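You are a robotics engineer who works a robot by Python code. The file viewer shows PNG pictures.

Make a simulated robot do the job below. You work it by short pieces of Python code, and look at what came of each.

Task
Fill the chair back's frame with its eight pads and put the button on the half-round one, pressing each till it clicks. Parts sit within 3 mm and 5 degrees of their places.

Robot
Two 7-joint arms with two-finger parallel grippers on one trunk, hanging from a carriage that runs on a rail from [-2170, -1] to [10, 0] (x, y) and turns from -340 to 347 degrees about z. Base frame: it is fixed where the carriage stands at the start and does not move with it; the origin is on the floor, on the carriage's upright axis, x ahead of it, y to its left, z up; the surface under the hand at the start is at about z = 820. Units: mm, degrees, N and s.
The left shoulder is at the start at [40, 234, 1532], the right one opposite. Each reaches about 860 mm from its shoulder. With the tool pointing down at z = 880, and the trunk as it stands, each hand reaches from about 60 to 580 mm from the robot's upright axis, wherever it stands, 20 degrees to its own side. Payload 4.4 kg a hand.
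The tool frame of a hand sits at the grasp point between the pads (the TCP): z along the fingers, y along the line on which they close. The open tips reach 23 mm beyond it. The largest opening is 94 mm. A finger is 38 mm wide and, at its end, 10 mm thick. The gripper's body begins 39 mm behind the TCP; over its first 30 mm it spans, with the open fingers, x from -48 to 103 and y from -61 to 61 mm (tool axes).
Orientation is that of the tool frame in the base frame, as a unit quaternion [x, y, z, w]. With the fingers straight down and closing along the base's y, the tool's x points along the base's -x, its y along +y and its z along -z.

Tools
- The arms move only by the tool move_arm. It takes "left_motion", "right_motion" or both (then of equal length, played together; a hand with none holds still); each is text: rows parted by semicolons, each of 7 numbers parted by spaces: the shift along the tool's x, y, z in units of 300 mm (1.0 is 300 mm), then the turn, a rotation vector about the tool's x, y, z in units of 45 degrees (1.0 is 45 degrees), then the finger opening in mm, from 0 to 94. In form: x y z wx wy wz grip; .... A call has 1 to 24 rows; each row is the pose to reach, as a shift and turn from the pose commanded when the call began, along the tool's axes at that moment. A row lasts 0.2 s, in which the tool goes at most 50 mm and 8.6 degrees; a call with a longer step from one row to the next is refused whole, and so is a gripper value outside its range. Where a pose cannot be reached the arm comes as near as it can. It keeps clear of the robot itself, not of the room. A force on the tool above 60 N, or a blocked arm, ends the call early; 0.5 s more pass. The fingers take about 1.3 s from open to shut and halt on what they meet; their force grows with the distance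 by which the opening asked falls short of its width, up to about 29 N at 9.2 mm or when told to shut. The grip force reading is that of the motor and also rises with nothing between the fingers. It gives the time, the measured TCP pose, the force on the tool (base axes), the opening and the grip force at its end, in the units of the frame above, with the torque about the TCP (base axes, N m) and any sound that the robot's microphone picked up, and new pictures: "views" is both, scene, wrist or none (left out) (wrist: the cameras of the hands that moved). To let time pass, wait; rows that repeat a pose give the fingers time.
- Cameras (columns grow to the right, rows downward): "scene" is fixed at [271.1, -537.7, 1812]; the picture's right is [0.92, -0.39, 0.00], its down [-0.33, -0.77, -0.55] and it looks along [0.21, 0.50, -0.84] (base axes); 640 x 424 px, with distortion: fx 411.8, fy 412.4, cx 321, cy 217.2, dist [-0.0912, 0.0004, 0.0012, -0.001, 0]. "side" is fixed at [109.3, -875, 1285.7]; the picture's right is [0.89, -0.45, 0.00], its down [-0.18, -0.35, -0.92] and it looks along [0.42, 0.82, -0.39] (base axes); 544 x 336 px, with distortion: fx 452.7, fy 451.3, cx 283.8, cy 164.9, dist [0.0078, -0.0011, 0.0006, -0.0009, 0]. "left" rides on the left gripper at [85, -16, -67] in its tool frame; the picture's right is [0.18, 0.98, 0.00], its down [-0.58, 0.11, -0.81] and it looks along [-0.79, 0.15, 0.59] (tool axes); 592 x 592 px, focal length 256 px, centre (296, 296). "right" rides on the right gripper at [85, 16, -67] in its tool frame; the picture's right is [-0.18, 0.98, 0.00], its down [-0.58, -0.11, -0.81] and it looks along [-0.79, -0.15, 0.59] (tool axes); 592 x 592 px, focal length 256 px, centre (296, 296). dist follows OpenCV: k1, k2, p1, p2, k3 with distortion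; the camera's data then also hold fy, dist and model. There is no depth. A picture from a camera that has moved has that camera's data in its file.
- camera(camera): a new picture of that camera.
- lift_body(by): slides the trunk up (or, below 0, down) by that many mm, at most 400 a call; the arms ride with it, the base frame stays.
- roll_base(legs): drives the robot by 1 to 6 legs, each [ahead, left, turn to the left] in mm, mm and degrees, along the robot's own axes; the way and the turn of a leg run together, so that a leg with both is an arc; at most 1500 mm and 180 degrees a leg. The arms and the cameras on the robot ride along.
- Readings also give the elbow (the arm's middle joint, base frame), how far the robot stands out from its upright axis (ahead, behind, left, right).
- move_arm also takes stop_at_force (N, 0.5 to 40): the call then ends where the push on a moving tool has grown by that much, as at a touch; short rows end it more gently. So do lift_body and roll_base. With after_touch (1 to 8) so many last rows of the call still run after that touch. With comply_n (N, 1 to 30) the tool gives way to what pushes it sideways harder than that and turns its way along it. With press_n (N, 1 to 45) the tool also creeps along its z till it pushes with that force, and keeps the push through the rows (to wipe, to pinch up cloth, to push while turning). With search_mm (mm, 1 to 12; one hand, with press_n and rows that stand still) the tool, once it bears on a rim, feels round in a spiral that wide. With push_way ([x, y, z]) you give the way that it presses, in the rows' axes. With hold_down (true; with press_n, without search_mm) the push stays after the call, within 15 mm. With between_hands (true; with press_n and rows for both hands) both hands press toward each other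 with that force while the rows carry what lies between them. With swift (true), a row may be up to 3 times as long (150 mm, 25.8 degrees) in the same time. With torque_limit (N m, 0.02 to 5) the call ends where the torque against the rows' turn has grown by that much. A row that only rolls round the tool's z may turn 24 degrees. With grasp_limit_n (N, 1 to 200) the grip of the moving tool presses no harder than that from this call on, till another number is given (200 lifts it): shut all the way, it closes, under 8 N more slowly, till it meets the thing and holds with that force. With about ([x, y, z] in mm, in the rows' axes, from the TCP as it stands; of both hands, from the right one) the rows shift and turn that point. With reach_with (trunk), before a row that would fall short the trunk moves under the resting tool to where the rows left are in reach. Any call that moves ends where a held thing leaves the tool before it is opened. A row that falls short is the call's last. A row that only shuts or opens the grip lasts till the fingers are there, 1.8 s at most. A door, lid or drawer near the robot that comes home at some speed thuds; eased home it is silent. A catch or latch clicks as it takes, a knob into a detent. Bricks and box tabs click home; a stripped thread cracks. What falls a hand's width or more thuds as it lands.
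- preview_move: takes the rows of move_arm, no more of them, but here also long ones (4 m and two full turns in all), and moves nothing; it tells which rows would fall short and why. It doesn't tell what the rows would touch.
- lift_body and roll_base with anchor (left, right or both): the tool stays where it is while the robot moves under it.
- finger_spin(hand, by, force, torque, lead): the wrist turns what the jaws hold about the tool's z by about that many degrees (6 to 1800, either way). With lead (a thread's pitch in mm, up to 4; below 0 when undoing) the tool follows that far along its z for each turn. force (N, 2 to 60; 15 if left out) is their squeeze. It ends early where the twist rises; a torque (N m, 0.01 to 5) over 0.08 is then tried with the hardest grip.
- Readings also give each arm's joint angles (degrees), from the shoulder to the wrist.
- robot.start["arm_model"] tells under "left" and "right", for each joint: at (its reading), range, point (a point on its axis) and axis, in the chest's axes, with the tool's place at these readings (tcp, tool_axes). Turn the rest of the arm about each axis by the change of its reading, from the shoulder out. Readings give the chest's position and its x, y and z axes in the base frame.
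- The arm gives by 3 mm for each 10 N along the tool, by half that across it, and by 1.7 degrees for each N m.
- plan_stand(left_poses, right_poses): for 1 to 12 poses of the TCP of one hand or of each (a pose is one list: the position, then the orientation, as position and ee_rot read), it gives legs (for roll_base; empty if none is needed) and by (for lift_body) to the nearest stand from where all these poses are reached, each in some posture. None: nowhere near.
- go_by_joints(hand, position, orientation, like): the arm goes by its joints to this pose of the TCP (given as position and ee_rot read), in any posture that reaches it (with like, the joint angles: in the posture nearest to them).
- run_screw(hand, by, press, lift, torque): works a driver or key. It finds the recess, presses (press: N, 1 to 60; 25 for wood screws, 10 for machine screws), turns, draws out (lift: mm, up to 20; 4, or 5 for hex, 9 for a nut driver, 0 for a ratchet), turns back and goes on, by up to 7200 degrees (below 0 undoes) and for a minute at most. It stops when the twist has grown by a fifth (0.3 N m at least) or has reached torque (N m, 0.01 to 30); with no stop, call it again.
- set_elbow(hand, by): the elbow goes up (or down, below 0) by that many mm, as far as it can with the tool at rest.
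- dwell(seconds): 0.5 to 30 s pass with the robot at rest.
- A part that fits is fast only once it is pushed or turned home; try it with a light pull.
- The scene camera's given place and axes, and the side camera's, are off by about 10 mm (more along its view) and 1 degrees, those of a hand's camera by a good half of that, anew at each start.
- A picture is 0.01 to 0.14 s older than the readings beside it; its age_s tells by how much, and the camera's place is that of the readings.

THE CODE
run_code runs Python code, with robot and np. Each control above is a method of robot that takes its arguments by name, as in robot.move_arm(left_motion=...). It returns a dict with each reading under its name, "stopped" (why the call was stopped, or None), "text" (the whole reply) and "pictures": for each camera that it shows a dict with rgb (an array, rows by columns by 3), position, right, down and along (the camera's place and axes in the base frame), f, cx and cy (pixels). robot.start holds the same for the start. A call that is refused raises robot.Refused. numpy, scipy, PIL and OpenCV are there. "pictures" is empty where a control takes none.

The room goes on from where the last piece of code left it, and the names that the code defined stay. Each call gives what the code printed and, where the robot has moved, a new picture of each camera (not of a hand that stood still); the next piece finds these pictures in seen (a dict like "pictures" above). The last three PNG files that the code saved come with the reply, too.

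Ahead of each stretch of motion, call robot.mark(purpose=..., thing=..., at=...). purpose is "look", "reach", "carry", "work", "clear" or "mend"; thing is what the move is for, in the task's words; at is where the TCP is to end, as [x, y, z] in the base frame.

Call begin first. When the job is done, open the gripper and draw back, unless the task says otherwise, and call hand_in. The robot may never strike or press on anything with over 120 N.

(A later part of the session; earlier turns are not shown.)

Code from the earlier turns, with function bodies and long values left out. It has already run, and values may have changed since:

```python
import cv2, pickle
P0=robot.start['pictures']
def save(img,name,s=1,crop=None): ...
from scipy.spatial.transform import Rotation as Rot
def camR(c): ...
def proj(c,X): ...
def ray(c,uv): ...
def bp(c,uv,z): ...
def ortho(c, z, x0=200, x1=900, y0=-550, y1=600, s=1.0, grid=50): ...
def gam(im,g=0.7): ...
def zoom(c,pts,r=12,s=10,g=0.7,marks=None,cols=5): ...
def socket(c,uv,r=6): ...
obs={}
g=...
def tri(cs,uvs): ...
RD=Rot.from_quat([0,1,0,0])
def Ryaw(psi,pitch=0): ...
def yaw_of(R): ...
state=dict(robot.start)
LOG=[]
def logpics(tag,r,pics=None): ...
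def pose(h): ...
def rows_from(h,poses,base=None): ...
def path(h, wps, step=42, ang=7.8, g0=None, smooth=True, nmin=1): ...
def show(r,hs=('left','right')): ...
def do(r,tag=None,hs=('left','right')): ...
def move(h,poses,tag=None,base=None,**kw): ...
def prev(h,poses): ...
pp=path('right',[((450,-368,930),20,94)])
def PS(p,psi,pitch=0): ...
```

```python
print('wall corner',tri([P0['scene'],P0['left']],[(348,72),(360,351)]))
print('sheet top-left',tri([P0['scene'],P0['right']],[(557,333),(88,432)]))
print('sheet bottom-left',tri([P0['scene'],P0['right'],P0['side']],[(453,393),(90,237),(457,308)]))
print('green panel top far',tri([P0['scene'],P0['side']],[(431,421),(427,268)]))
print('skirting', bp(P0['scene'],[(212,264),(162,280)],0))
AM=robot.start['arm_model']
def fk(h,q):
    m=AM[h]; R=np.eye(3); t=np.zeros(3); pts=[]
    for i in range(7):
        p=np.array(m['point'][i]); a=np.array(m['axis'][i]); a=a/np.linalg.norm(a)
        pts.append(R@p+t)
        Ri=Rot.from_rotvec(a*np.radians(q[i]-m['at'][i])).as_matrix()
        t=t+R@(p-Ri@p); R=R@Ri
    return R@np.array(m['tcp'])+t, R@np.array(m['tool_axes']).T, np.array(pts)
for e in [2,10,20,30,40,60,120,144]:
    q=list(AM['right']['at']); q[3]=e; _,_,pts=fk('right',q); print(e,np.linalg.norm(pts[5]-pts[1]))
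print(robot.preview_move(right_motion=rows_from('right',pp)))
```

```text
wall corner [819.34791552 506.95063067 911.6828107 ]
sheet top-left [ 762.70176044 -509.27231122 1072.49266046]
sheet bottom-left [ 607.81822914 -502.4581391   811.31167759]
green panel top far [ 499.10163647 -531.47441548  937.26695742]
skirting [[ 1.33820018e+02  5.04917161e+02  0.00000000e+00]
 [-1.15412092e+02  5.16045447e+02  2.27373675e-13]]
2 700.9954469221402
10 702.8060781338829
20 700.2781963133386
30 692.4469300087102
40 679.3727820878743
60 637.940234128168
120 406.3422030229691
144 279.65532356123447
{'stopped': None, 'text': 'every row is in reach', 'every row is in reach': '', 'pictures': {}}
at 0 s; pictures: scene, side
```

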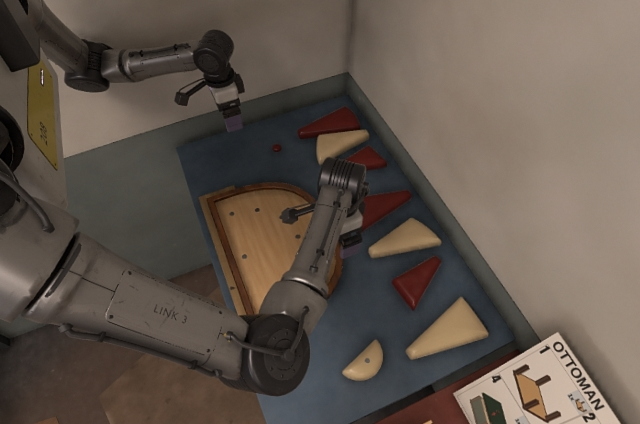

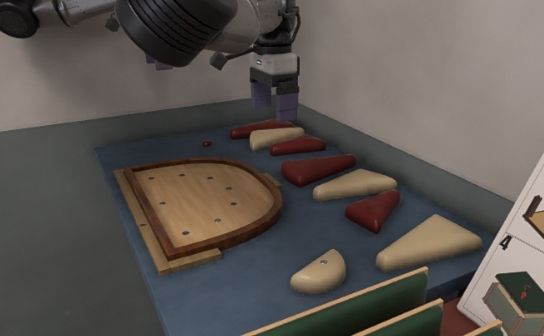

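```python
robot.mark(purpose='reach',thing='half-round pad',at=[449,-366,860])
pp=path('right',[((450,-350,965),19,84),((449,-366,925),20,82)])
r=move('right',pp,'H_hover')
```

```text
t 1.9 stopped: None | chest z 1531.9 base [0.1, 2.1, 0.1]
  right [447.4, -367.1, 924.6] yaw 19.70 z [-0.005  0.007] F [0.1, 0.4, 0.3] T [-0.02, 0.02, 0.0] grip 81.4 0.2 q [26.0, 39.9, -57.6, 67.1, 52.1, -60.1, 3.6] elbow [189.3, -453.3, 1267.2]
   right joints allow a turn about the tool's z of : [250.0, -190.0]
at 2 s; pictures: scene, right, side
```

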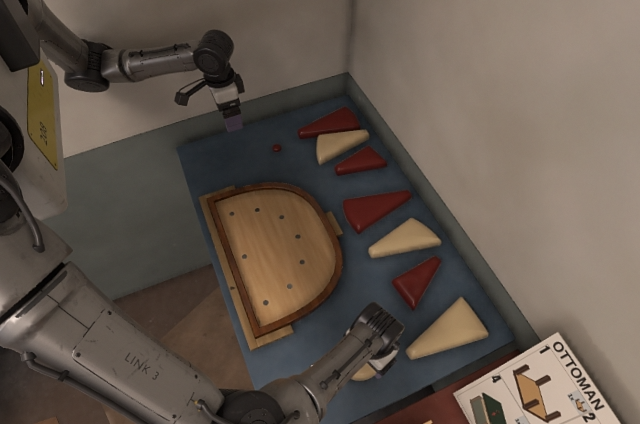

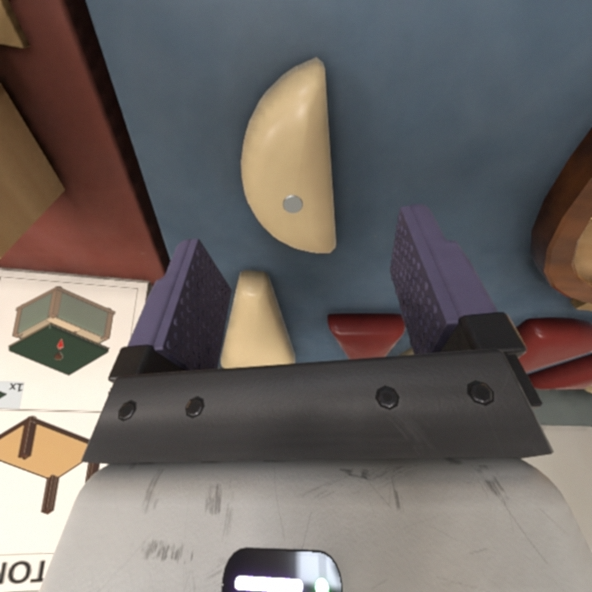

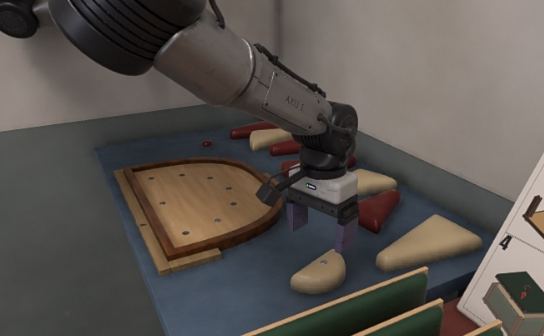

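```python
P1=r['pictures']
save(gam(ortho(P1['scene'],840,200,830,-330,470,s=1.7)),'a.png')
save(gam(P1['right']['rgb']),'b.png',3,(100,40,540,400))
save(gam(P1['scene']['rgb']),'c.png',7,(190,170,355,360))
```

```text
at 2 s; pictures: a.png, b.png, c.png
```

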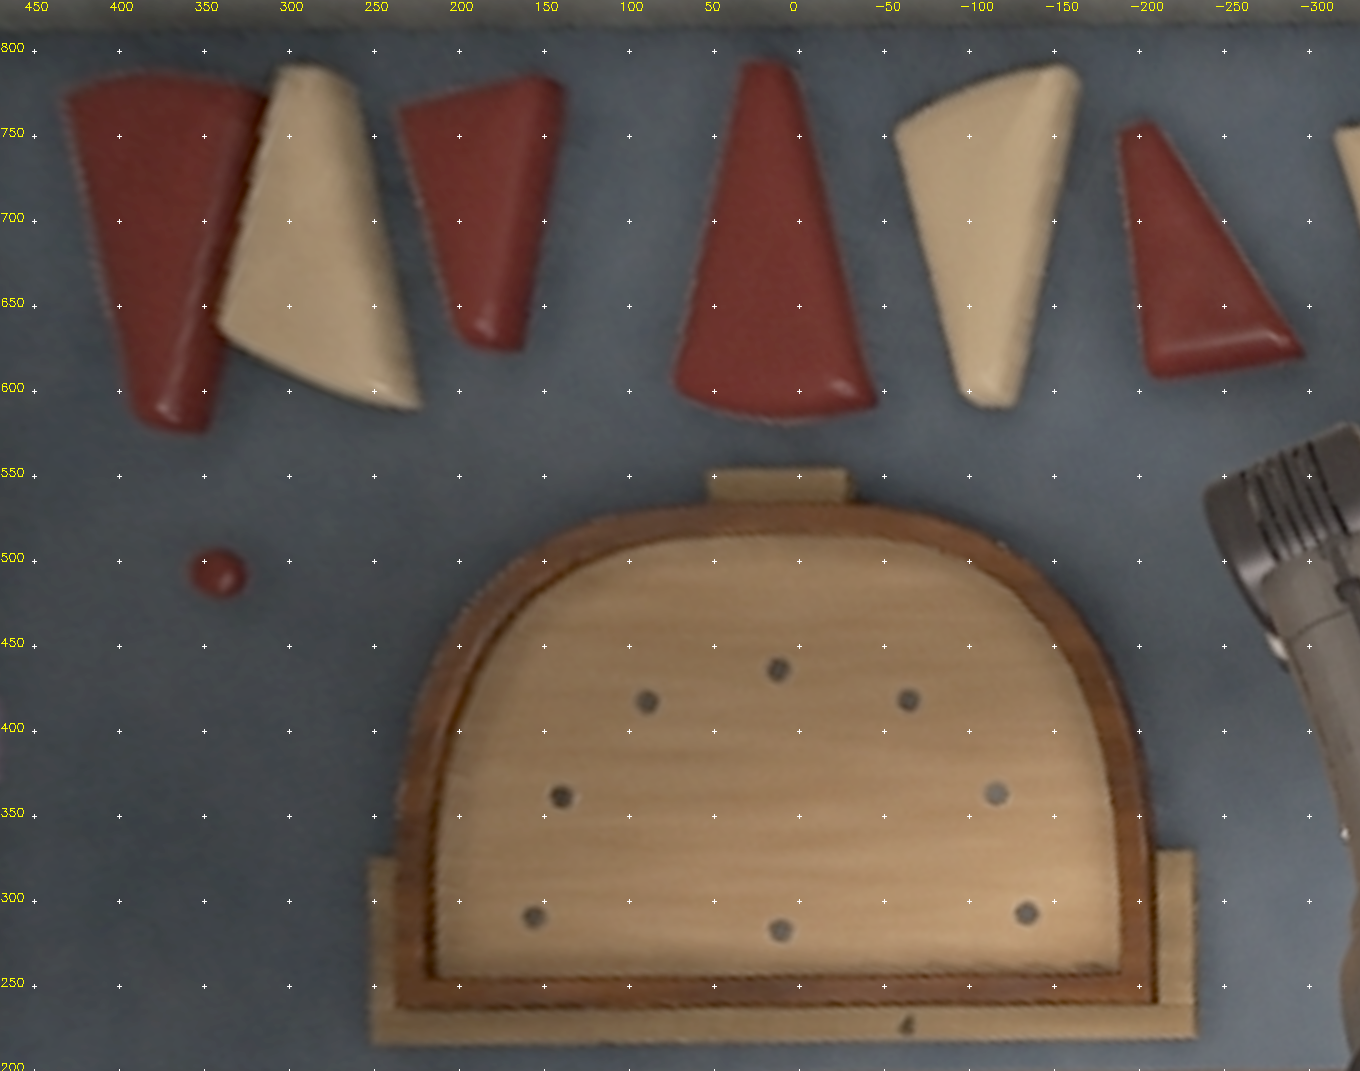

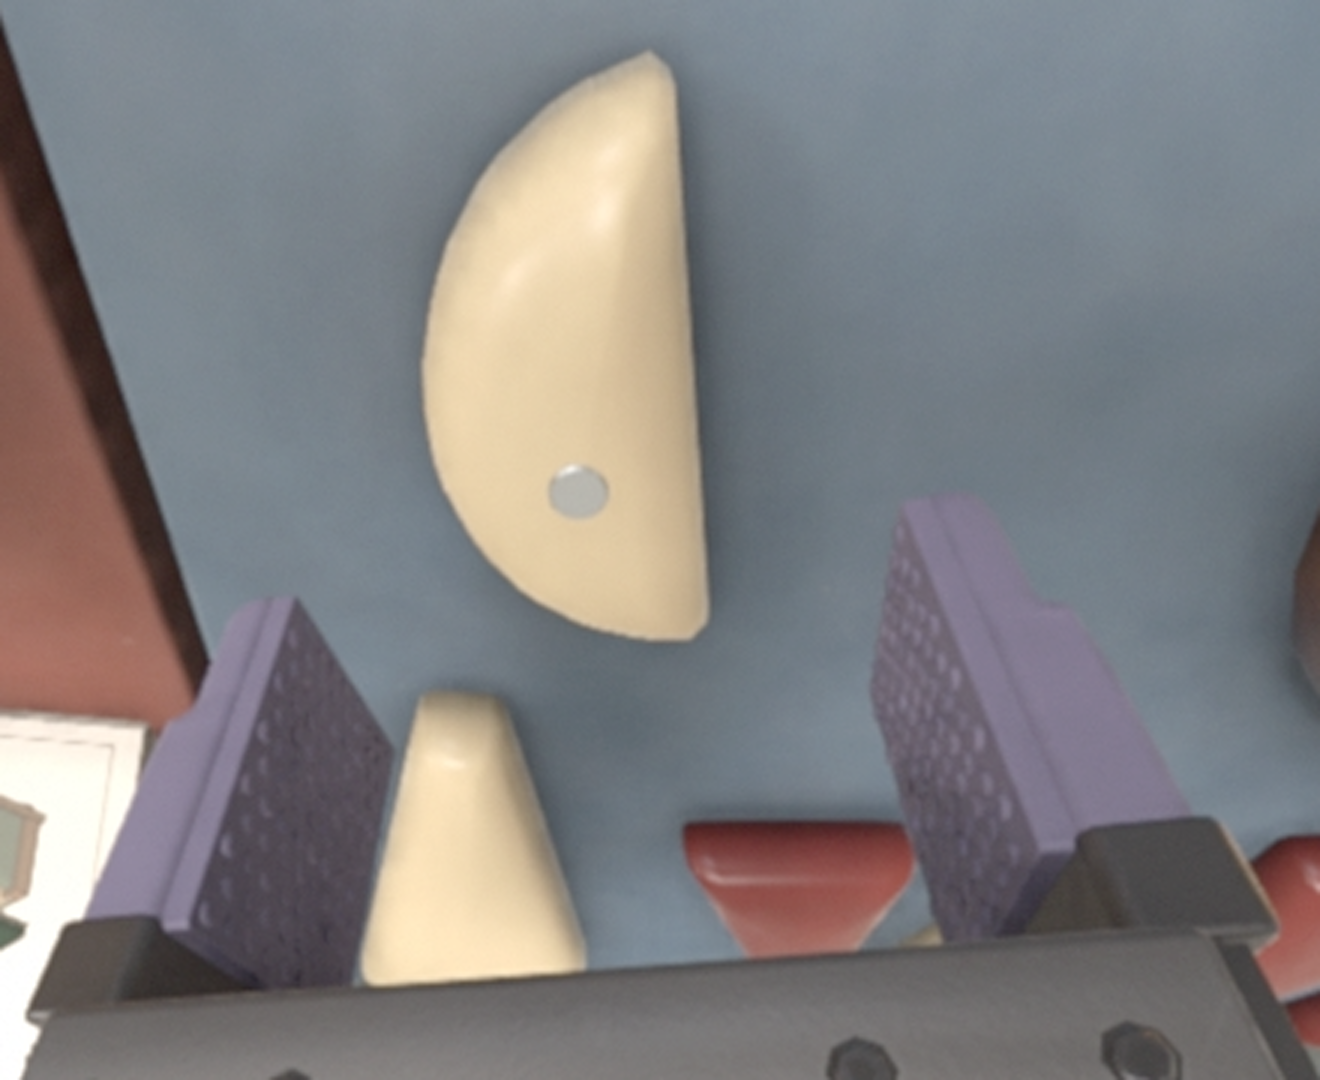

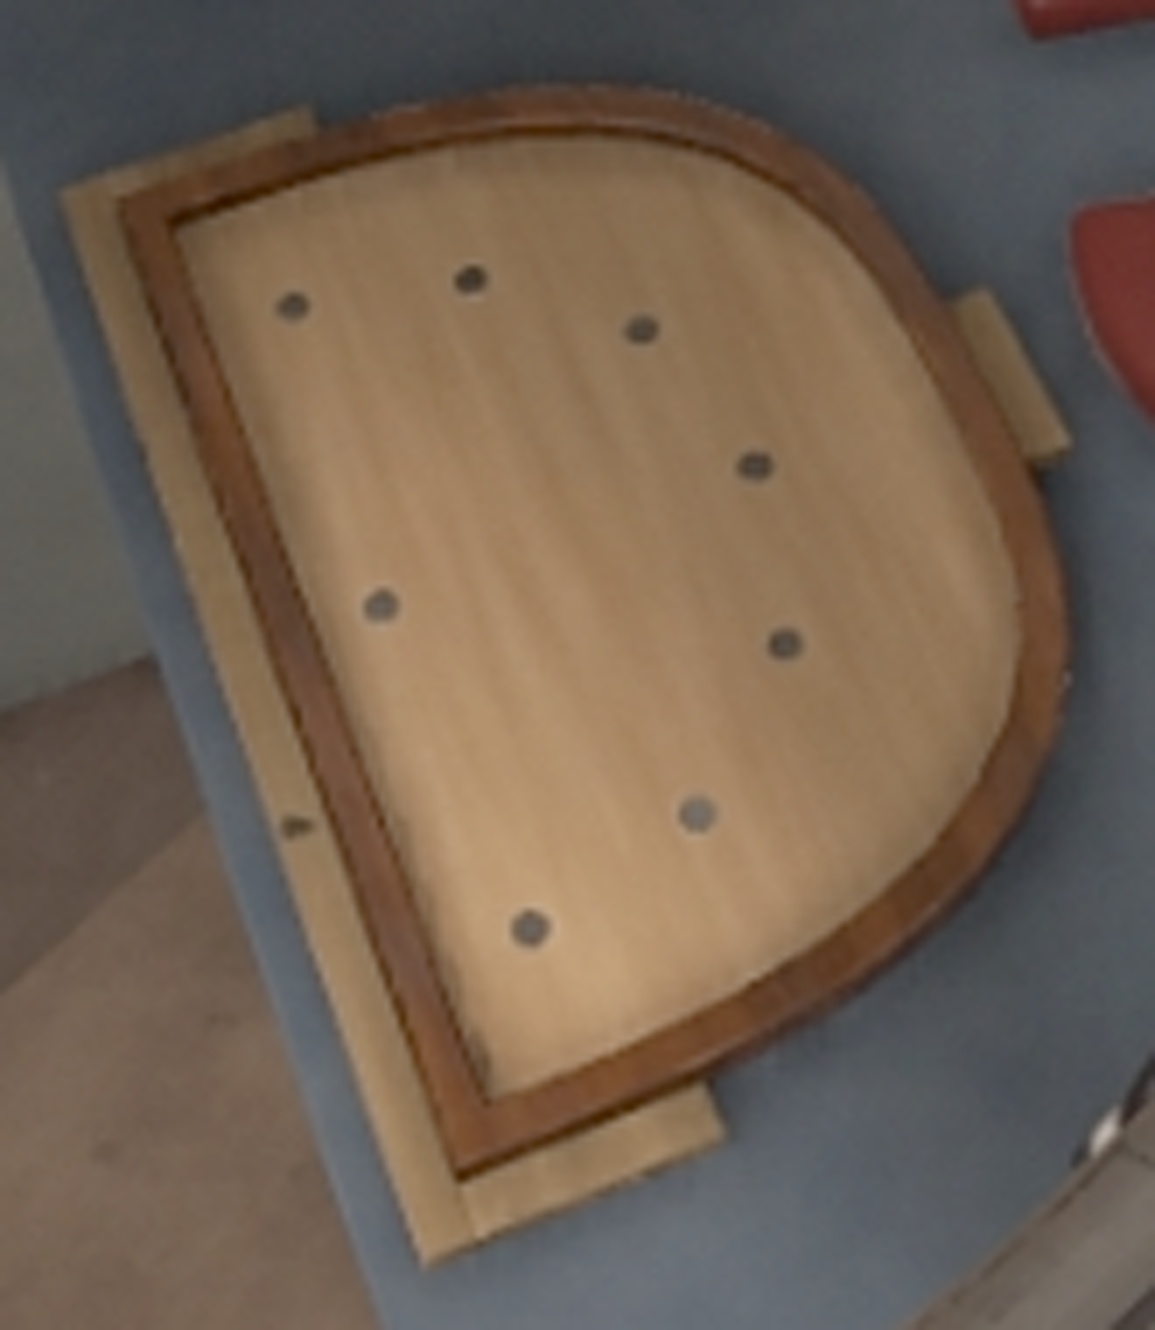

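```python
from scipy.spatial import ConvexHull
from scipy.optimize import least_squares
from scipy.ndimage import map_coordinates, gaussian_filter1d
from functools import lru_cache
import time
# ---------- parameters: name -> value, prior mean, prior sigma
V={}; PR={}
def addp(n,v,s,m=None):
    V[n]=np.atleast_1d(np.array(v,float)); PR[n]=(np.atleast_1d(np.array(v if m is None else m,float)).copy(),np.broadcast_to(np.array(s,float),V[n].shape).copy())
for k in('scene','side'): addp('cam_'+k,np.zeros(6),[10,10,15,1,1,1])
for k in('left','right'): addp('cam_'+k,np.zeros(6),[4,4,5,.5,.5,.5])
addp('frame',[252,8,0],[20,20,2]); addp('zt',820,2); addp('hf',12,5); addp('hr',14,5)
addp('out',[203,260,3],[10,10,1]); addp('rimw',18,4); addp('rh',59,4); addp('gap',[1,1,1,1],1.)  # side, outer, hub, inner
addp('H',40,5)
LV=np.array([0,.12,.25,.4,.55,.7,.82,.92,1.0])
addp('prof',[4,2,.5,0,0,1.2,3,6.5,13],[3,3,2,.01,2,3,3,4,6]); addp('cham',1.5,1.5)
SLOT=dict(A=3,B=6,C=1,D=5,E=2,F=7,G=4,H=0)
def slot_ang(s): return 0. if s==0 else (4-s)*180/7
def outline(th,a,b,n):
    c,s=np.cos(th),np.sin(th); r=(abs(c/b)**n+abs(s/a)**n)**(-1/n)
    P=np.c_[r*c,r*s]; N=np.c_[np.sign(c)*abs(P[:,0]/b)**(n-1)/b,np.sign(s)*abs(P[:,1]/a)**(n-1)/a]
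    return P,N/np.linalg.norm(N,axis=1,keepdims=True)
def hpoly(N,d,c):
    D=N/(d-N@c)[:,None]; i=ConvexHull(D).vertices; A=D[i]; B=np.roll(A,-1,0)
    det=A[:,0]*B[:,1]-A[:,1]*B[:,0]
    return np.c_[(B[:,1]-A[:,1])/det,(A[:,0]-B[:,0])/det]+c
def centroid(P):
    Q=np.roll(P,-1,0); w=P[:,0]*Q[:,1]-P[:,1]*Q[:,0]; return ((P+Q)*w[:,None]).sum(0)/(3*w.sum())
def rot2(a): a=np.radians(a); return np.array([[np.cos(a),-np.sin(a)],[np.sin(a),np.cos(a)]])
@lru_cache(4000)
def _shape(s,key):
    a,b,n,rh,gs,go,gh,gi,H,ch=key[:10]; prof=key[10:]
    if s==0:
        th=np.radians(np.linspace(-90,90,31)); N=np.r_[np.c_[np.cos(th),np.sin(th)],[[-1,0]]]; d=np.r_[np.full(31,rh-gh),-go]; c=np.array([27.,0])
    else:
        m=np.radians(slot_ang(s)); hw=np.pi/14
        P,N=outline(np.linspace(m-hw,m+hw,9),a,b,n); d=(P*N).sum(1)-go
        N=np.r_[N,[[-np.sin(m+hw),np.cos(m+hw)],[np.sin(m-hw),-np.cos(m-hw)],[-np.cos(m),-np.sin(m)]]]; d=np.r_[d,-gs,-gs,-rh-gi]
        c=150*np.array([np.cos(m),np.sin(m)])
    P=hpoly(N,d,c); c=centroid(P)
    e1=P-np.roll(P,1,0); e2=P-np.roll(P,-1,0); e1/=np.linalg.norm(e1,axis=1,keepdims=True); e2/=np.linalg.norm(e2,axis=1,keepdims=True)
    k=(e1*e2).sum(1)>-0.7; nb=(e1+e2)[k]; nb/=np.linalg.norm(nb,axis=1,keepdims=True)
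    N=np.r_[N,nb]; d=np.r_[d,(nb*P[k]).sum(1)-ch]
    out=[]
    for l,i in zip(LV,prof):
        dd=d-i; dd[-len(nb):]-=0.4*i
        Q=(hpoly(N,dd,c)-c)@rot2(slot_ang(s)); out.append(np.c_[Q,np.full(len(Q),l*H)])
    return np.vstack(out),c,out[3][:,:2]
def shape(s): return _shape(s,tuple(np.r_[V['out'],V['rh'],V['gap'],V['H'],V['cham'],V['prof']]))
def f2w(P,z):
    P=np.atleast_2d(P); return np.c_[P@rot2(V['frame'][2]).T+V['frame'][:2],np.broadcast_to(z,len(P))]
def zfloor(): return V['zt'][0]+V['hf'][0]
def cam(i):
    L=LOG[i]; c=dict(L['pic']); d=V['cam_'+L['cam']]; R=camR(c)
    pos=c['position']+d[:3]@R; R=Rot.from_rotvec(np.radians(d[3:])).as_matrix()@R
    if f'v{i}' in V:
        e=V[f'v{i}']; Q=Rot.from_rotvec(np.radians(e[3:])).as_matrix(); pos=L['p']+Q@(pos-L['p'])+e[:3]; R=R@Q.T
    c['position']=pos; c['right'],c['down'],c['along']=R
    return c
def toolpose(i):
    L=LOG[i]; e=V.get(f'v{i}',np.zeros(6)); return L['p']+e[:3],Rot.from_rotvec(np.radians(e[3:]))*L['R']
def place(o,X,i=None):
    # o: 't_A' on table, 'f_A' in frame, 'h_A' in hand (tool frame, 6 dof), 'w_A' free in world
    v=V[o]
    if o[0] in 'tf': return np.c_[X[:,:2]@rot2(v[2]).T+v[:2],X[:,2]+(V['zt'][0] if o[0]=='t' else zfloor())]
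    Y=Rot.from_euler('ZYX',v[3:],degrees=True).apply(X)+v[:3]
    if o[0]=='w': return Y
    p,R=toolpose(i); return (R*RD.inv()).apply(Y)+p
def padpts(o,i=None): return place(o,shape(SLOT[o[2]])[0],i)
for n,v in dict(A=(702,360,3),B=(668,275,181),C=(712,176,2),D=(662,10,181),E=(700,-114,0),F=(662,-230,196),G=(678,-378,2),H=(449,-365,-71)).items(): addp('t_'+n,v,[30,30,20])
def overlay(i,objs,s=2,crop=None,edges=True,frame=True):
    c=cam(i); im=cv2.resize(gam(c['rgb']),None,fx=s,fy=s,interpolation=cv2.INTER_CUBIC)
    T=lambda uv:np.round(((np.clip(uv,-3000,3000)+.5)*s-.5)*16).astype(np.int32)
    for o in objs:
        uv=proj(c,padpts(o,i))
        if uv.min()<-3000: continue
        cv2.polylines(im,[T(uv[ConvexHull(uv).vertices])],True,(0,255,0),1,cv2.LINE_AA,4)
    if frame:
        for nm in('in_top','out_top'):
            uv=proj(c,curve(nm,np.linspace(-90,90,120))); uv=uv[uv[:,0]>-3000]
            for p in T(uv): cv2.circle(im,tuple(map(int,p)),12,(0,255,255),-1,cv2.LINE_AA,4)
        uv=proj(c,curve('b_in_top',np.linspace(-200,200,60)))
        for p in T(uv): cv2.circle(im,tuple(map(int,p)),12,(0,255,255),-1,cv2.LINE_AA,4)
        for k in range(8): cv2.circle(im,tuple(map(int,T(proj(c,point('s%d'%k,i))))),24,(255,0,255),-1,cv2.LINE_AA,4)
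    if edges:
        for (j,o),E in EDG.items():
            if j==i:
                for p in T(E['uv']): cv2.circle(im,tuple(map(int,p)),20,(255,255,0),-1,cv2.LINE_AA,4)
    if crop: im=im[crop[1]*s:crop[3]*s,crop[0]*s:crop[2]*s]
    return im
def curve(nm,t):
    z=zfloor()+(V['hr'][0] if nm.endswith('top') else 0); w=V['rimw'][0] if 'out' in nm else 0
    if nm.startswith('b_'): return f2w(np.c_[np.full(len(t),-w),t],z)
    P,N=outline(np.radians(t),*V['out']); return f2w(P+w*N,z)
def point(n,i):
    if n[0]=='s' and n[1].isdigit(): return f2w(shape(int(n[1]))[1],zfloor()+0.4)[0]
    if n.startswith('sH'): return place(n[3:],np.array([[V['sHx'][0],0,V['H'][0]+0.4]]),i)[0]
    return V['p_'+n]
addp('sHx',0,1.)
EDG={}; PTS={}
for i,L in enumerate(LOG): print(i,L['tag'],L['cam'])
IDX={(L['tag'],L['cam']):i for i,L in enumerate(LOG)}
for k in obs:
    for n,uv in obs[k].items():
        if k=='scene' and n!='sH': continue
        PTS[(IDX['start',k],'sH:t_H' if n=='sH' else n)]=(np.array(uv),0.25)
z7=lambda x,y,x0,y0:np.array([x0+(x+.5)/7-.5,y0+(y+.5)/7-.5])
iS=IDX['H_hover','scene']; iR=IDX['H_hover','right']
for n,p in dict(s0=(381,605),s1=(293,306),s2=(470,280),s3=(641,330),s4=(756,466),s5=(786,644),s6=(697,814),s7=(531,928)).items():
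    PTS[(iS,n)]=(socket(P1['scene'],z7(*p,190,170),5),0.15)
PTS[(iR,'sH:t_H')]=(socket(P1['right'],(292.5,203.5),15),0.3)
for n,a,b,g0 in [('j1',(61,192),(56,178),(215,250,835)),('j2',(424,1262),(383,884),(215,-232,835)),('j3',(726,1134),(814,755),(325,-232,835)),('j4',(988,287),(1141,196),(550,50,835)),('j5',(1073,442),(1237,277),(550,-30,835)),('j6',(296,825),(268,559),(225,-63,835))]:
    addp('p_'+n,g0,30); PTS[(iS,n)]=(z7(*a,190,170),0.5); PTS[(IDX['start','side'],n)]=(z7(*b,105,145),0.5)
PTS[(IDX['start','left'],'j4')]=(np.array([387.5/3-.5,620.5/3-.5]),.7); PTS[(IDX['start','left'],'j5')]=(np.array([208/3-.5,592.5/3-.5]),.7)
def resid(names,ek,pk,detail=False):
    cs={}; out=[]; det={}
    def C(i):
        if i not in cs: cs[i]=cam(i)
        return cs[i]
    for k in pk:
        uv,s=PTS[k]; e=proj(C(k[0]),point(k[1],k[0]))-uv; out.append(e/s); det[k]=e
    for k in ek:
        E=EDG[k]
        if 't' in E: e=((proj(C(k[0]),curve(k[1],E['t']))-E['uv'])*E['n']).sum(1)
        else: e=(proj(C(k[0]),padpts(k[1],k[0]))@E['n'].T).max(0)-(E['uv']*E['n']).sum(1)
        det[k]=e; x=e/E['s']; out.append(np.sign(x)*np.sqrt(np.log1p(x*x/1.0))*E.get('w',1))
    if detail: return det
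    for n in names: out.append((V[n]-PR[n][0])/PR[n][1])
    return np.concatenate(out)
def solve(names=None,ek=None,pk=None,it=8):
    names=list(V) if names is None else names; ek=list(EDG) if ek is None else ek; pk=list(PTS) if pk is None else pk
    sz=np.cumsum([0]+[len(V[n]) for n in names])
    def setx(x):
        for j,n in enumerate(names): V[n]=x[sz[j]:sz[j+1]].copy()
    def f(x): setx(x); return resid(names,ek,pk)
    x=np.concatenate([V[n] for n in names]); r0=f(x); lam=1e-4
    for _ in range(it):
        J=np.stack([(f(x+1e-3*np.eye(len(x))[j])-r0)/1e-3 for j in range(len(x))],1); Hs=J.T@J
        for _ in range(8):
            dx=-np.linalg.solve(Hs+lam*np.diag(np.diag(Hs)),J.T@r0); r1=f(x+dx)
            if r1@r1<r0@r0: lam/=10; break
            lam*=10
        else: break
        imp=r0@r0-r1@r1; x=x+dx; r0=r1
        if imp<0.02: break
    setx(x); sd=np.sqrt(np.diag(np.linalg.inv(Hs)))
    global SD; SD={n:sd[sz[j]:sz[j+1]] for j,n in enumerate(names)}
    return r0@r0,len(r0)
np.set_printoptions(precision=2,suppress=True,linewidth=160)
t=time.time(); print(solve(),time.time()-t)
for n in V: print(n,V[n],SD[n])
TAB=['t_'+n for n in 'ABCDEFGH']
save(overlay(iS,TAB,3,(180,90,510,400)),'a.png'); save(overlay(IDX['start','side'],TAB,3,(90,100,500,310)),'b.png')
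save(np.vstack([overlay(IDX['start','left'],TAB,2,(0,0,592,330)),overlay(IDX['start','right'],TAB,2,(0,0,592,330))]),'c.png')
```

```text
0 start scene
1 start right
2 start left
3 start side
4 H_hover scene
5 H_hover right
(np.float64(27.734646420825833), 167) 2.620961904525757
cam_scene [-2.47  3.49  6.7   0.23  0.05 -0.43] [5.3  5.94 6.46 0.29 0.28 0.29]
cam_side [ 6.05  0.72 -8.46 -0.19 -0.57 -0.74] [4.96 3.31 6.28 0.16 0.3  0.2 ]
cam_left [ 0.17  0.68 -0.83 -0.01 -0.35 -0.3 ] [3.54 3.21 3.69 0.41 0.34 0.35]
cam_right [ 0.77 -0.7   0.38 -0.06 -0.05 -0.14] [3.04 2.69 4.02 0.44 0.42 0.3 ]
frame [253.05   8.23   0.1 ] [3.19 2.89 0.31]
zt [820.1] [1.86]
hf [15.15] [2.75]
hr [14.] [5.]
out [206.81 256.24   2.48] [2.13 2.36 0.02]
rimw [18.] [4.]
rh [58.56] [1.73]
gap [0.63 1.   0.96 0.93] [0.98 0.94 0.97 1.  ]
H [37.46] [2.72]
prof [ 4.   2.   0.5  0.   0.   1.2  3.   6.5 13. ] [3.   3.   2.   0.01 2.   3.   3.   4.   6.  ]
cham [1.5] [1.5]
t_A [702. 360.   3.] [30. 30. 20.]
t_B [668. 275. 181.] [30. 30. 20.]
t_C [712. 176.   2.] [30. 30. 20.]
t_D [662.  10. 181.] [30. 30. 20.]
t_E [ 700. -114.    0.] [30. 30. 20.]
t_F [ 662. -230.  196.] [30. 30. 20.]
t_G [ 678. -378.    2.] [30. 30. 20.]
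t_H [ 450.18 -367.62  -71.  ] [ 3.04  3.16 20.  ]
sHx [0.] [1.]
p_j1 [212.68 247.15 835.74] [4.01 5.02 3.8 ]
p_j2 [ 214.87 -233.    835.1 ] [3.12 3.21 3.18]
p_j3 [ 323.49 -232.45  836.36] [3.   3.12 3.15]
p_j4 [548.9   47.89 834.76] [3.54 3.23 3.03]
p_j5 [547.87 -30.75 835.16] [3.38 3.09 3.  ]
p_j6 [222.49 -64.54 835.11] [3.21 3.46 3.32]
at 2 s; pictures: a.png, b.png, c.png
```

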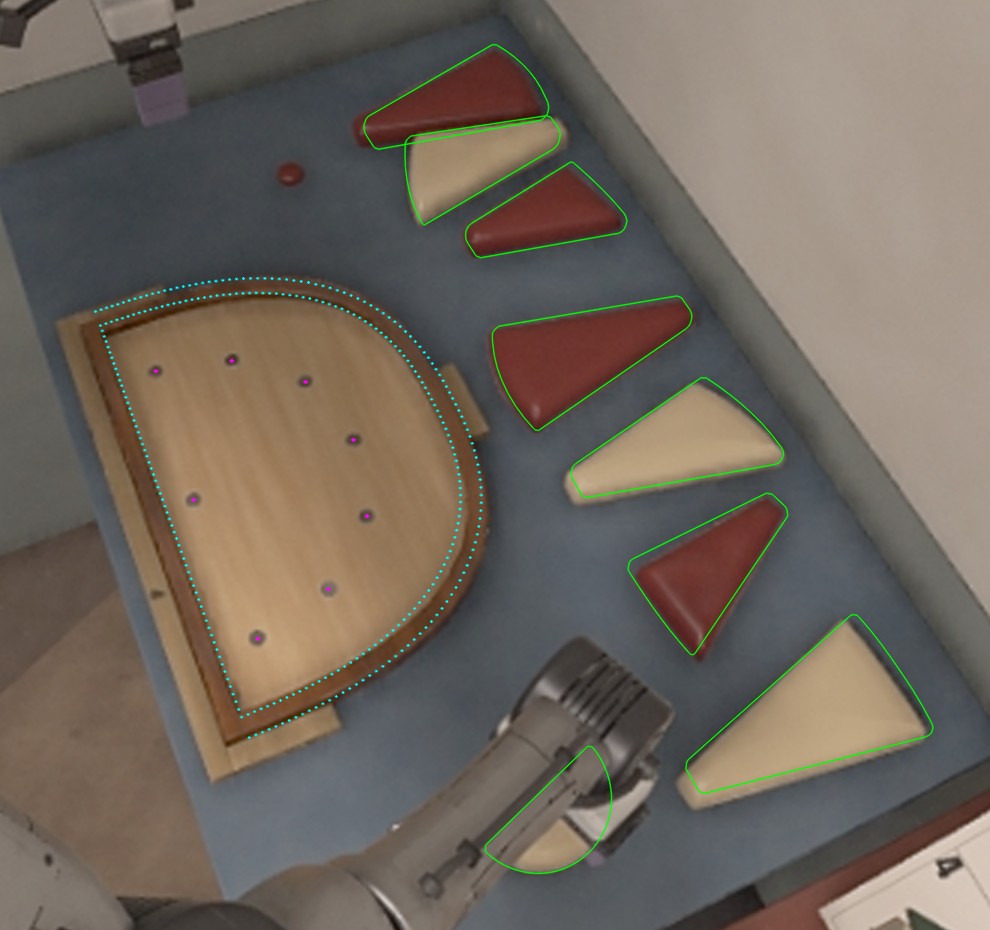

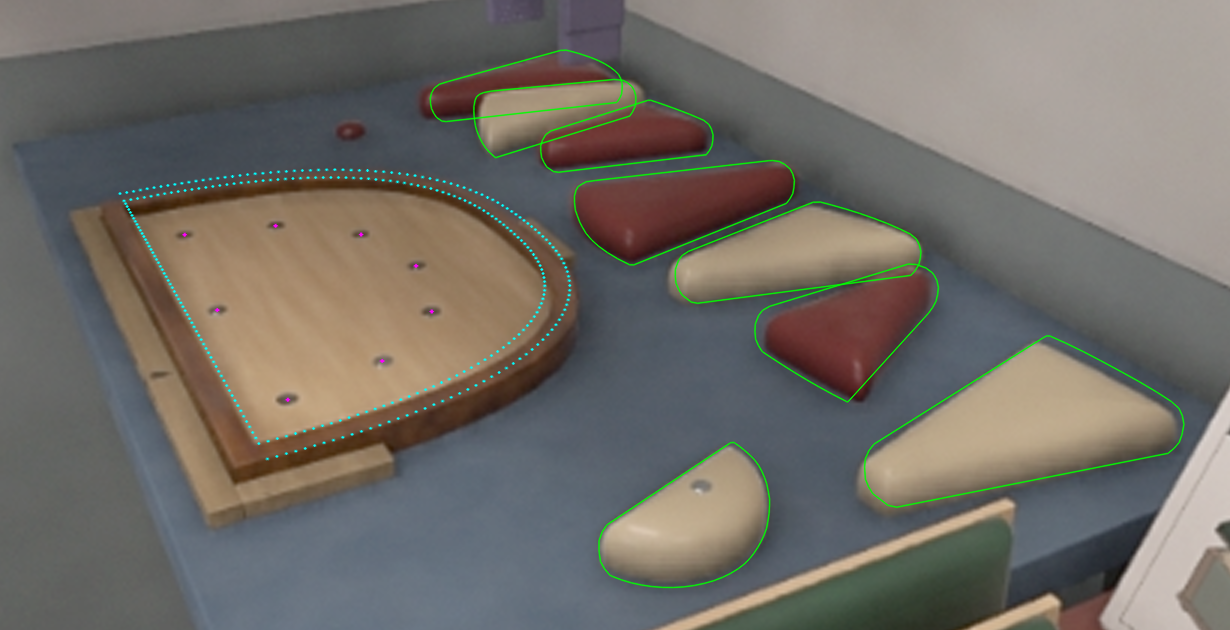

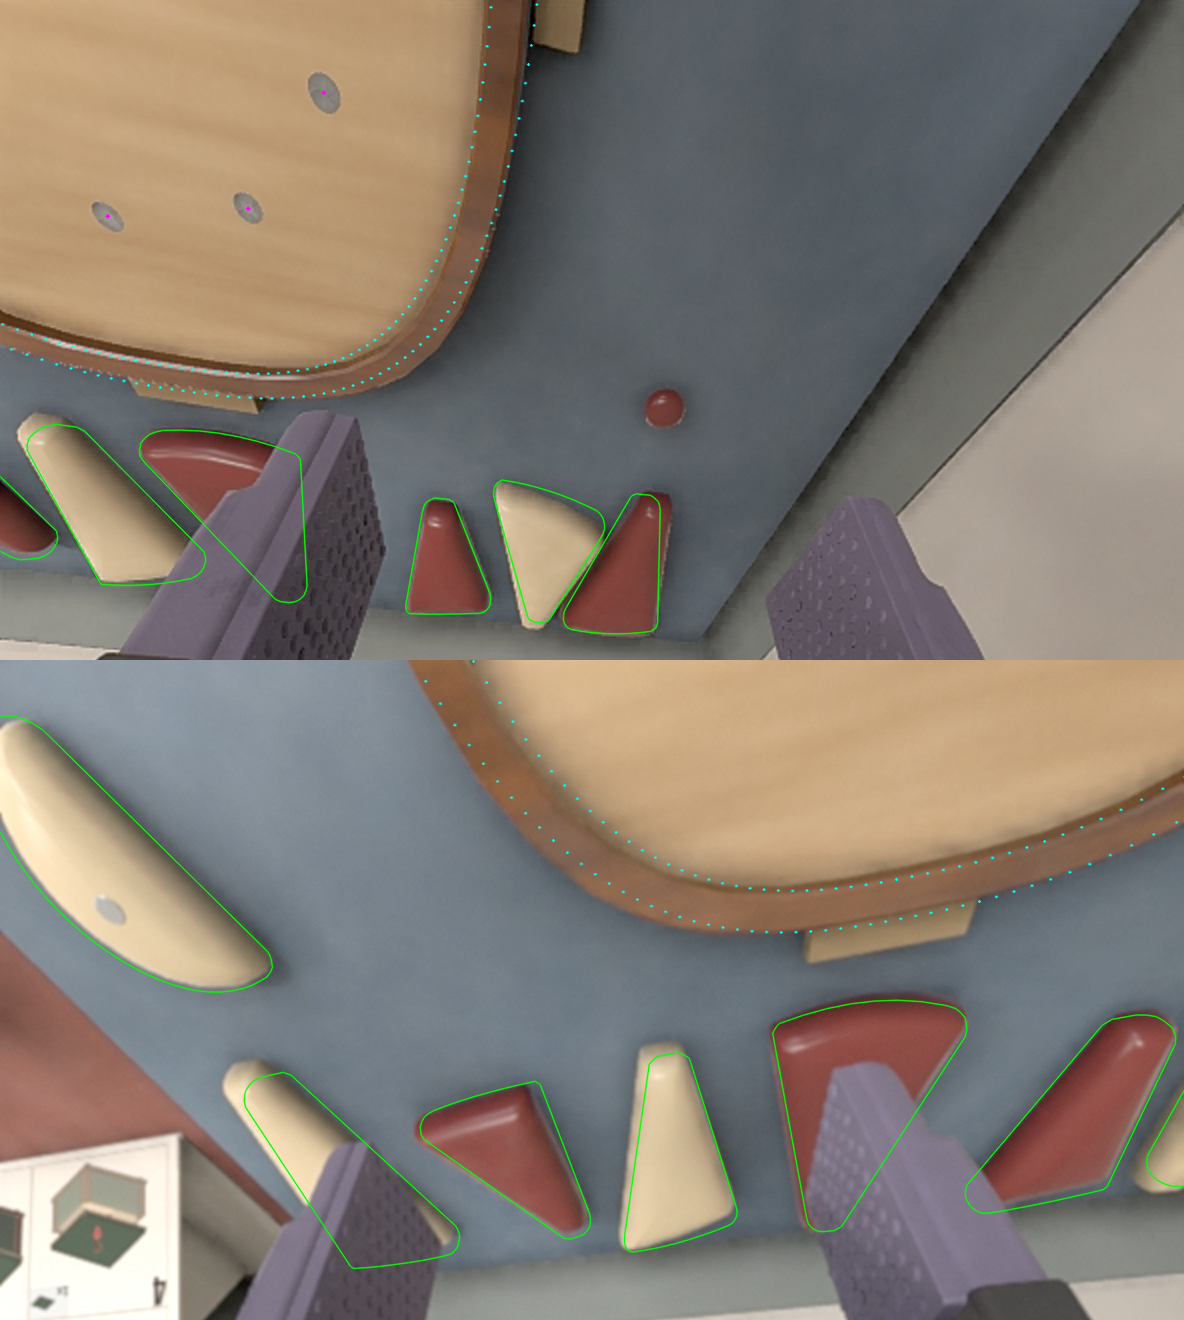

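```python
addp('sock',np.zeros(8),3.)
def sock_local(k):
    c=shape(k)[1].copy(); s=V['sock']
    if k==0: return c+[s[0],0]
    if k==4: return c+[s[1],0]
    j=min(k,8-k); sg=1 if k<4 else -1
    return c+rot2(slot_ang(k))@[s[2*j],sg*s[2*j+1]]
def point(n,i):
    if n[0]=='s' and n[1].isdigit(): return f2w(sock_local(int(n[1])),zfloor()+0.4)[0]
    if n.startswith('sH'): return place(n[3:],np.array([[V['sHx'][0],0,V['H'][0]+0.4]]),i)[0]
    return V['p_'+n]
def classify(c):
    r,g,b=c[...,0]+1,c[...,1]+1,c[...,2]+1
    out=np.full(r.shape,'?',dtype='U1')
    out[(b>r*0.97)&(g>=r*0.99)]='t'
    out[(r>b*1.12)&(g/r>0.70)]='c'   # cream or light wood
    out[(g/r<=0.70)&(g>b*1.18)]='w'   # dark wood
    out[(g/r<=0.68)&(g<=b*1.18)]='r'
    out[(b>g*1.05)&(r>g*1.0)&(g/r>0.68)]='p'
    return out
def samp(img,P): return np.stack([map_coordinates(img[...,k].astype(float),[P[...,1],P[...,0]],order=1,mode='nearest') for k in range(3)],-1)
def search(img,P,N,rng,cin,cout,off=2.5,thr=4):
    t=np.arange(-rng-off,rng+off+.01,.25); S=samp(img,P[:,None]+t[None,:,None]*N[:,None]); k=int(off*4)
    D=gaussian_filter1d(S,2.5,axis=1,order=1)*4
    cl=classify(gaussian_filter1d(S,2,axis=1))
    dc=S[:,2*k:]-S[:,:-2*k]; dc/=np.linalg.norm(dc,axis=-1,keepdims=True)+1e-6
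    G=(D[:,k:-k]*dc).sum(-1)
    ok=np.isin(cl[:,:-2*k],list(cin))&np.isin(cl[:,2*k:],list(cout))
    pk=np.zeros_like(ok); pk[:,1:-1]=(G[:,1:-1]>=G[:,2:])&(G[:,1:-1]>G[:,:-2])
    sc=G*(ok&pk); j=np.clip(sc.argmax(1),1,G.shape[1]-2); a=np.arange(len(P))
    den=G[a,j-1]-2*G[a,j]+G[a,j+1]; dj=np.clip(0.5*(G[a,j-1]-G[a,j+1])/np.where(abs(den)<1e-9,1,den),-1,1)
    Q=P+(t[k+j]+dj*.25)[:,None]*N
    good=(sc[a,j]>thr)&(Q[:,0]>3)&(Q[:,1]>3)&(Q[:,0]<img.shape[1]-4)&(Q[:,1]<img.shape[0]-4)
    return Q,good
def hullpts(uv,step):
    Hh=uv[ConvexHull(uv).vertices]; E=np.roll(Hh,-1,0)-Hh; l=np.linalg.norm(E,axis=1); T=np.r_[0,np.cumsum(l)]
    s=np.arange(0,T[-1],step); j=np.searchsorted(T,s,side='right')-1
    return Hh[j]+E[j]*((s-T[j])/l[j])[:,None],np.c_[E[j,1],-E[j,0]]/l[j][:,None]
def handmask(i):
    L=LOG[i]; m=np.zeros(L['pic']['rgb'].shape[:2],np.uint8)
    if 'p' not in L: return m
    c=cam(i); p,R=toolpose(i); g=L['g']/2
    for sg in(-1,1):
        B=np.array([[x,sg*y,z] for x in(-20,20) for y,z in((g-.5,24),(g+11,24),(g-.5,-40),(g+17,-40),(g+16,0))])
        uv=proj(c,R.apply(B)+p); cv2.fillConvexPoly(m,np.round(uv[ConvexHull(uv).vertices]).astype(np.int32),1)
    pl=[(0,592),(85,455),(112,374),(512,346),(592,400),(592,592)] if L['cam']=='right' else [(0,592),(0,420),(78,370),(515,398),(560,500),(592,592)]
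    cv2.fillPoly(m,[np.array(pl,np.int32)],1)
    return cv2.dilate(m,np.ones((7,7),np.uint8))
def unmasked(m,Q):
    q=np.clip(np.round(Q).astype(int),0,[m.shape[1]-1,m.shape[0]-1]); return m[q[:,1],q[:,0]]==0
COL=dict(A='r',C='r',D='r',F='r',B='c',E='c',G='c',H='c',K='r')
def pad_edges(i,o,rng,cout='t',step=4,s=0.6,thr=4,cin=None):
    c=cam(i); uv=proj(c,padpts(o,i)); EDG.pop((i,o),None)
    if uv.min()<-3000 or uv.max()>5000: return 0
    P,N=hullpts(uv,step); Q,g=search(c['rgb'],P,N,rng,cin or COL[o[2]],cout,thr=thr); g&=unmasked(handmask(i),Q)
    if g.sum()>3: EDG[(i,o)]=dict(uv=Q[g],n=N[g],s=s,w=0.7)
    return g.sum()
def frame_edges(i,rng,which=('in_top','in_bot','out_top','b_in_top','b_in_bot','b_out_top')):
    c=cam(i); m=handmask(i)
    for nm in which:
        t=np.linspace(-190,190,60) if nm[0]=='b' else np.linspace(-87,87,120)
        X=curve(nm,t); Tn=curve(nm,t+.01)-X; W=np.c_[Tn[:,1],-Tn[:,0],0*t]; W/=np.linalg.norm(W,axis=1,keepdims=True)
        # W: the wall's outward normal (away from the rim's wood)
        if nm in('in_top','in_bot','b_out_top'): W=-W
        d=c['position']-X; vis=(d*W).sum(1)/d[:,2]
        sel=(vis<-0.03) if nm.endswith('top') else (vis>0.15)
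        P=proj(c,X); Tt=proj(c,X+Tn)-P; N=np.c_[Tt[:,1],-Tt[:,0]]; N/=np.linalg.norm(N,axis=1,keepdims=True)+1e-12
        N*=np.sign(((proj(c,X+W)-P)*N).sum(1))[:,None]
        Q,g=search(c['rgb'],P,N,rng,'w','t' if nm=='out_top' else 'c'); g&=sel&unmasked(m,Q); EDG.pop((i,nm),None)
        if g.sum()>3: EDG[(i,nm)]=dict(uv=Q[g],n=N[g],t=t[g],s=0.6,w=0.6)
VIS={0:'H',1:'CDEFGH',2:'ABCDE',3:'ABCDEFGH',4:'ABCDEFG',5:'FGH'}
V['out']=np.array([203,260,2.6]); V['hf'][:]=14; V['hr'][:]=12; V['rimw'][:]=20
t=time.time()
for rng in(8,4,2.5):
    for i,s in VIS.items():
        for n in s: pad_edges(i,'t_'+n,rng)
    if rng==8:
        for n in 'ABCDEFGH': solve(['t_'+n],[k for k in EDG if k[1]=='t_'+n],[],it=20)
        continue
    for i in(1,2,3,4): frame_edges(i,rng)
    print(solve(it=10),time.time()-t)
for n in V: print(n,V[n],SD[n])
save(overlay(iS,TAB,3,(180,90,510,400)),'a.png'); save(overlay(IDX['start','side'],TAB,3,(90,100,500,310)),'b.png')
save(np.vstack([overlay(5,TAB,2,(0,0,592,380)),overlay(IDX['start','right'],TAB,2,(0,0,592,330))]),'c.png')
```

```text
(np.float64(399.76241347077564), 1880) 10.694791793823242
(np.float64(267.34711898204597), 1860) 19.058984756469727
cam_scene [-4.39  0.87  9.85  0.51 -0.1  -0.51] [3.82 3.3  3.05 0.15 0.18 0.15]
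cam_side [ 4.72  1.75 -8.31 -0.11 -0.7  -0.81] [3.1  1.93 3.14 0.06 0.17 0.09]
cam_left [ 0.42 -5.13  6.45 -0.23  0.28  0.44] [2.55 2.16 2.73 0.14 0.17 0.14]
cam_right [ 0.2  -3.16  1.59  0.09  0.04 -0.1 ] [2.01 1.68 2.11 0.1  0.16 0.1 ]
frame [252.02   5.95  -0.01] [2.45 2.35 0.17]
zt [822.79] [1.65]
hf [11.27] [0.59]
hr [10.32] [0.4]
out [200.75 257.05   2.88] [0.6  0.71 0.01]
rimw [18.39] [0.29]
rh [57.53] [0.78]
gap [1.78 0.74 1.6  1.45] [0.31 0.34 0.8  0.8 ]
H [32.73] [0.48]
prof [ 1.12 -0.33 -0.23  0.    0.59  2.39  5.41  9.82 16.29] [0.37 0.22 0.23 0.01 0.22 0.27 0.27 0.76 3.3 ]
cham [1.85] [0.24]
t_A [694.62 361.     3.05] [2.76 2.46 0.48]
t_B [671.65 268.07 178.73] [2.48 2.19 0.35]
t_C [706.5  173.09   2.39] [2.27 1.98 0.36]
t_D [659.72   6.23 180.56] [1.91 1.72 0.29]
t_E [ 693.99 -118.6     1.89] [1.72 1.51 0.29]
t_F [ 660.69 -235.66  198.5 ] [1.55 1.53 0.43]
t_G [ 668.08 -383.38    4.04] [1.48 1.42 0.25]
t_H [ 449.65 -367.77  -71.46] [1.75 1.81 0.33]
sHx [0.81] [0.22]
p_j1 [213.71 243.66 834.54] [3.04 4.1  2.85]
p_j2 [ 214.75 -233.77  833.51] [2.36 2.79 2.34]
p_j3 [ 323.28 -233.52  834.7 ] [2.2  2.59 2.36]
p_j4 [548.28  44.72 833.01] [2.19 2.03 1.93]
p_j5 [547.41 -33.61 833.77] [2.05 1.94 1.88]
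p_j6 [222.76 -65.96 833.6 ] [2.52 3.09 2.49]
sock [ 2.22 -0.22  1.55 -1.26 -1.62 -0.79 -4.16 -0.69] [0.47 0.48 0.52 0.36 0.46 0.32 0.46 0.27]
at 2 s; pictures: a.png, b.png, c.png
```

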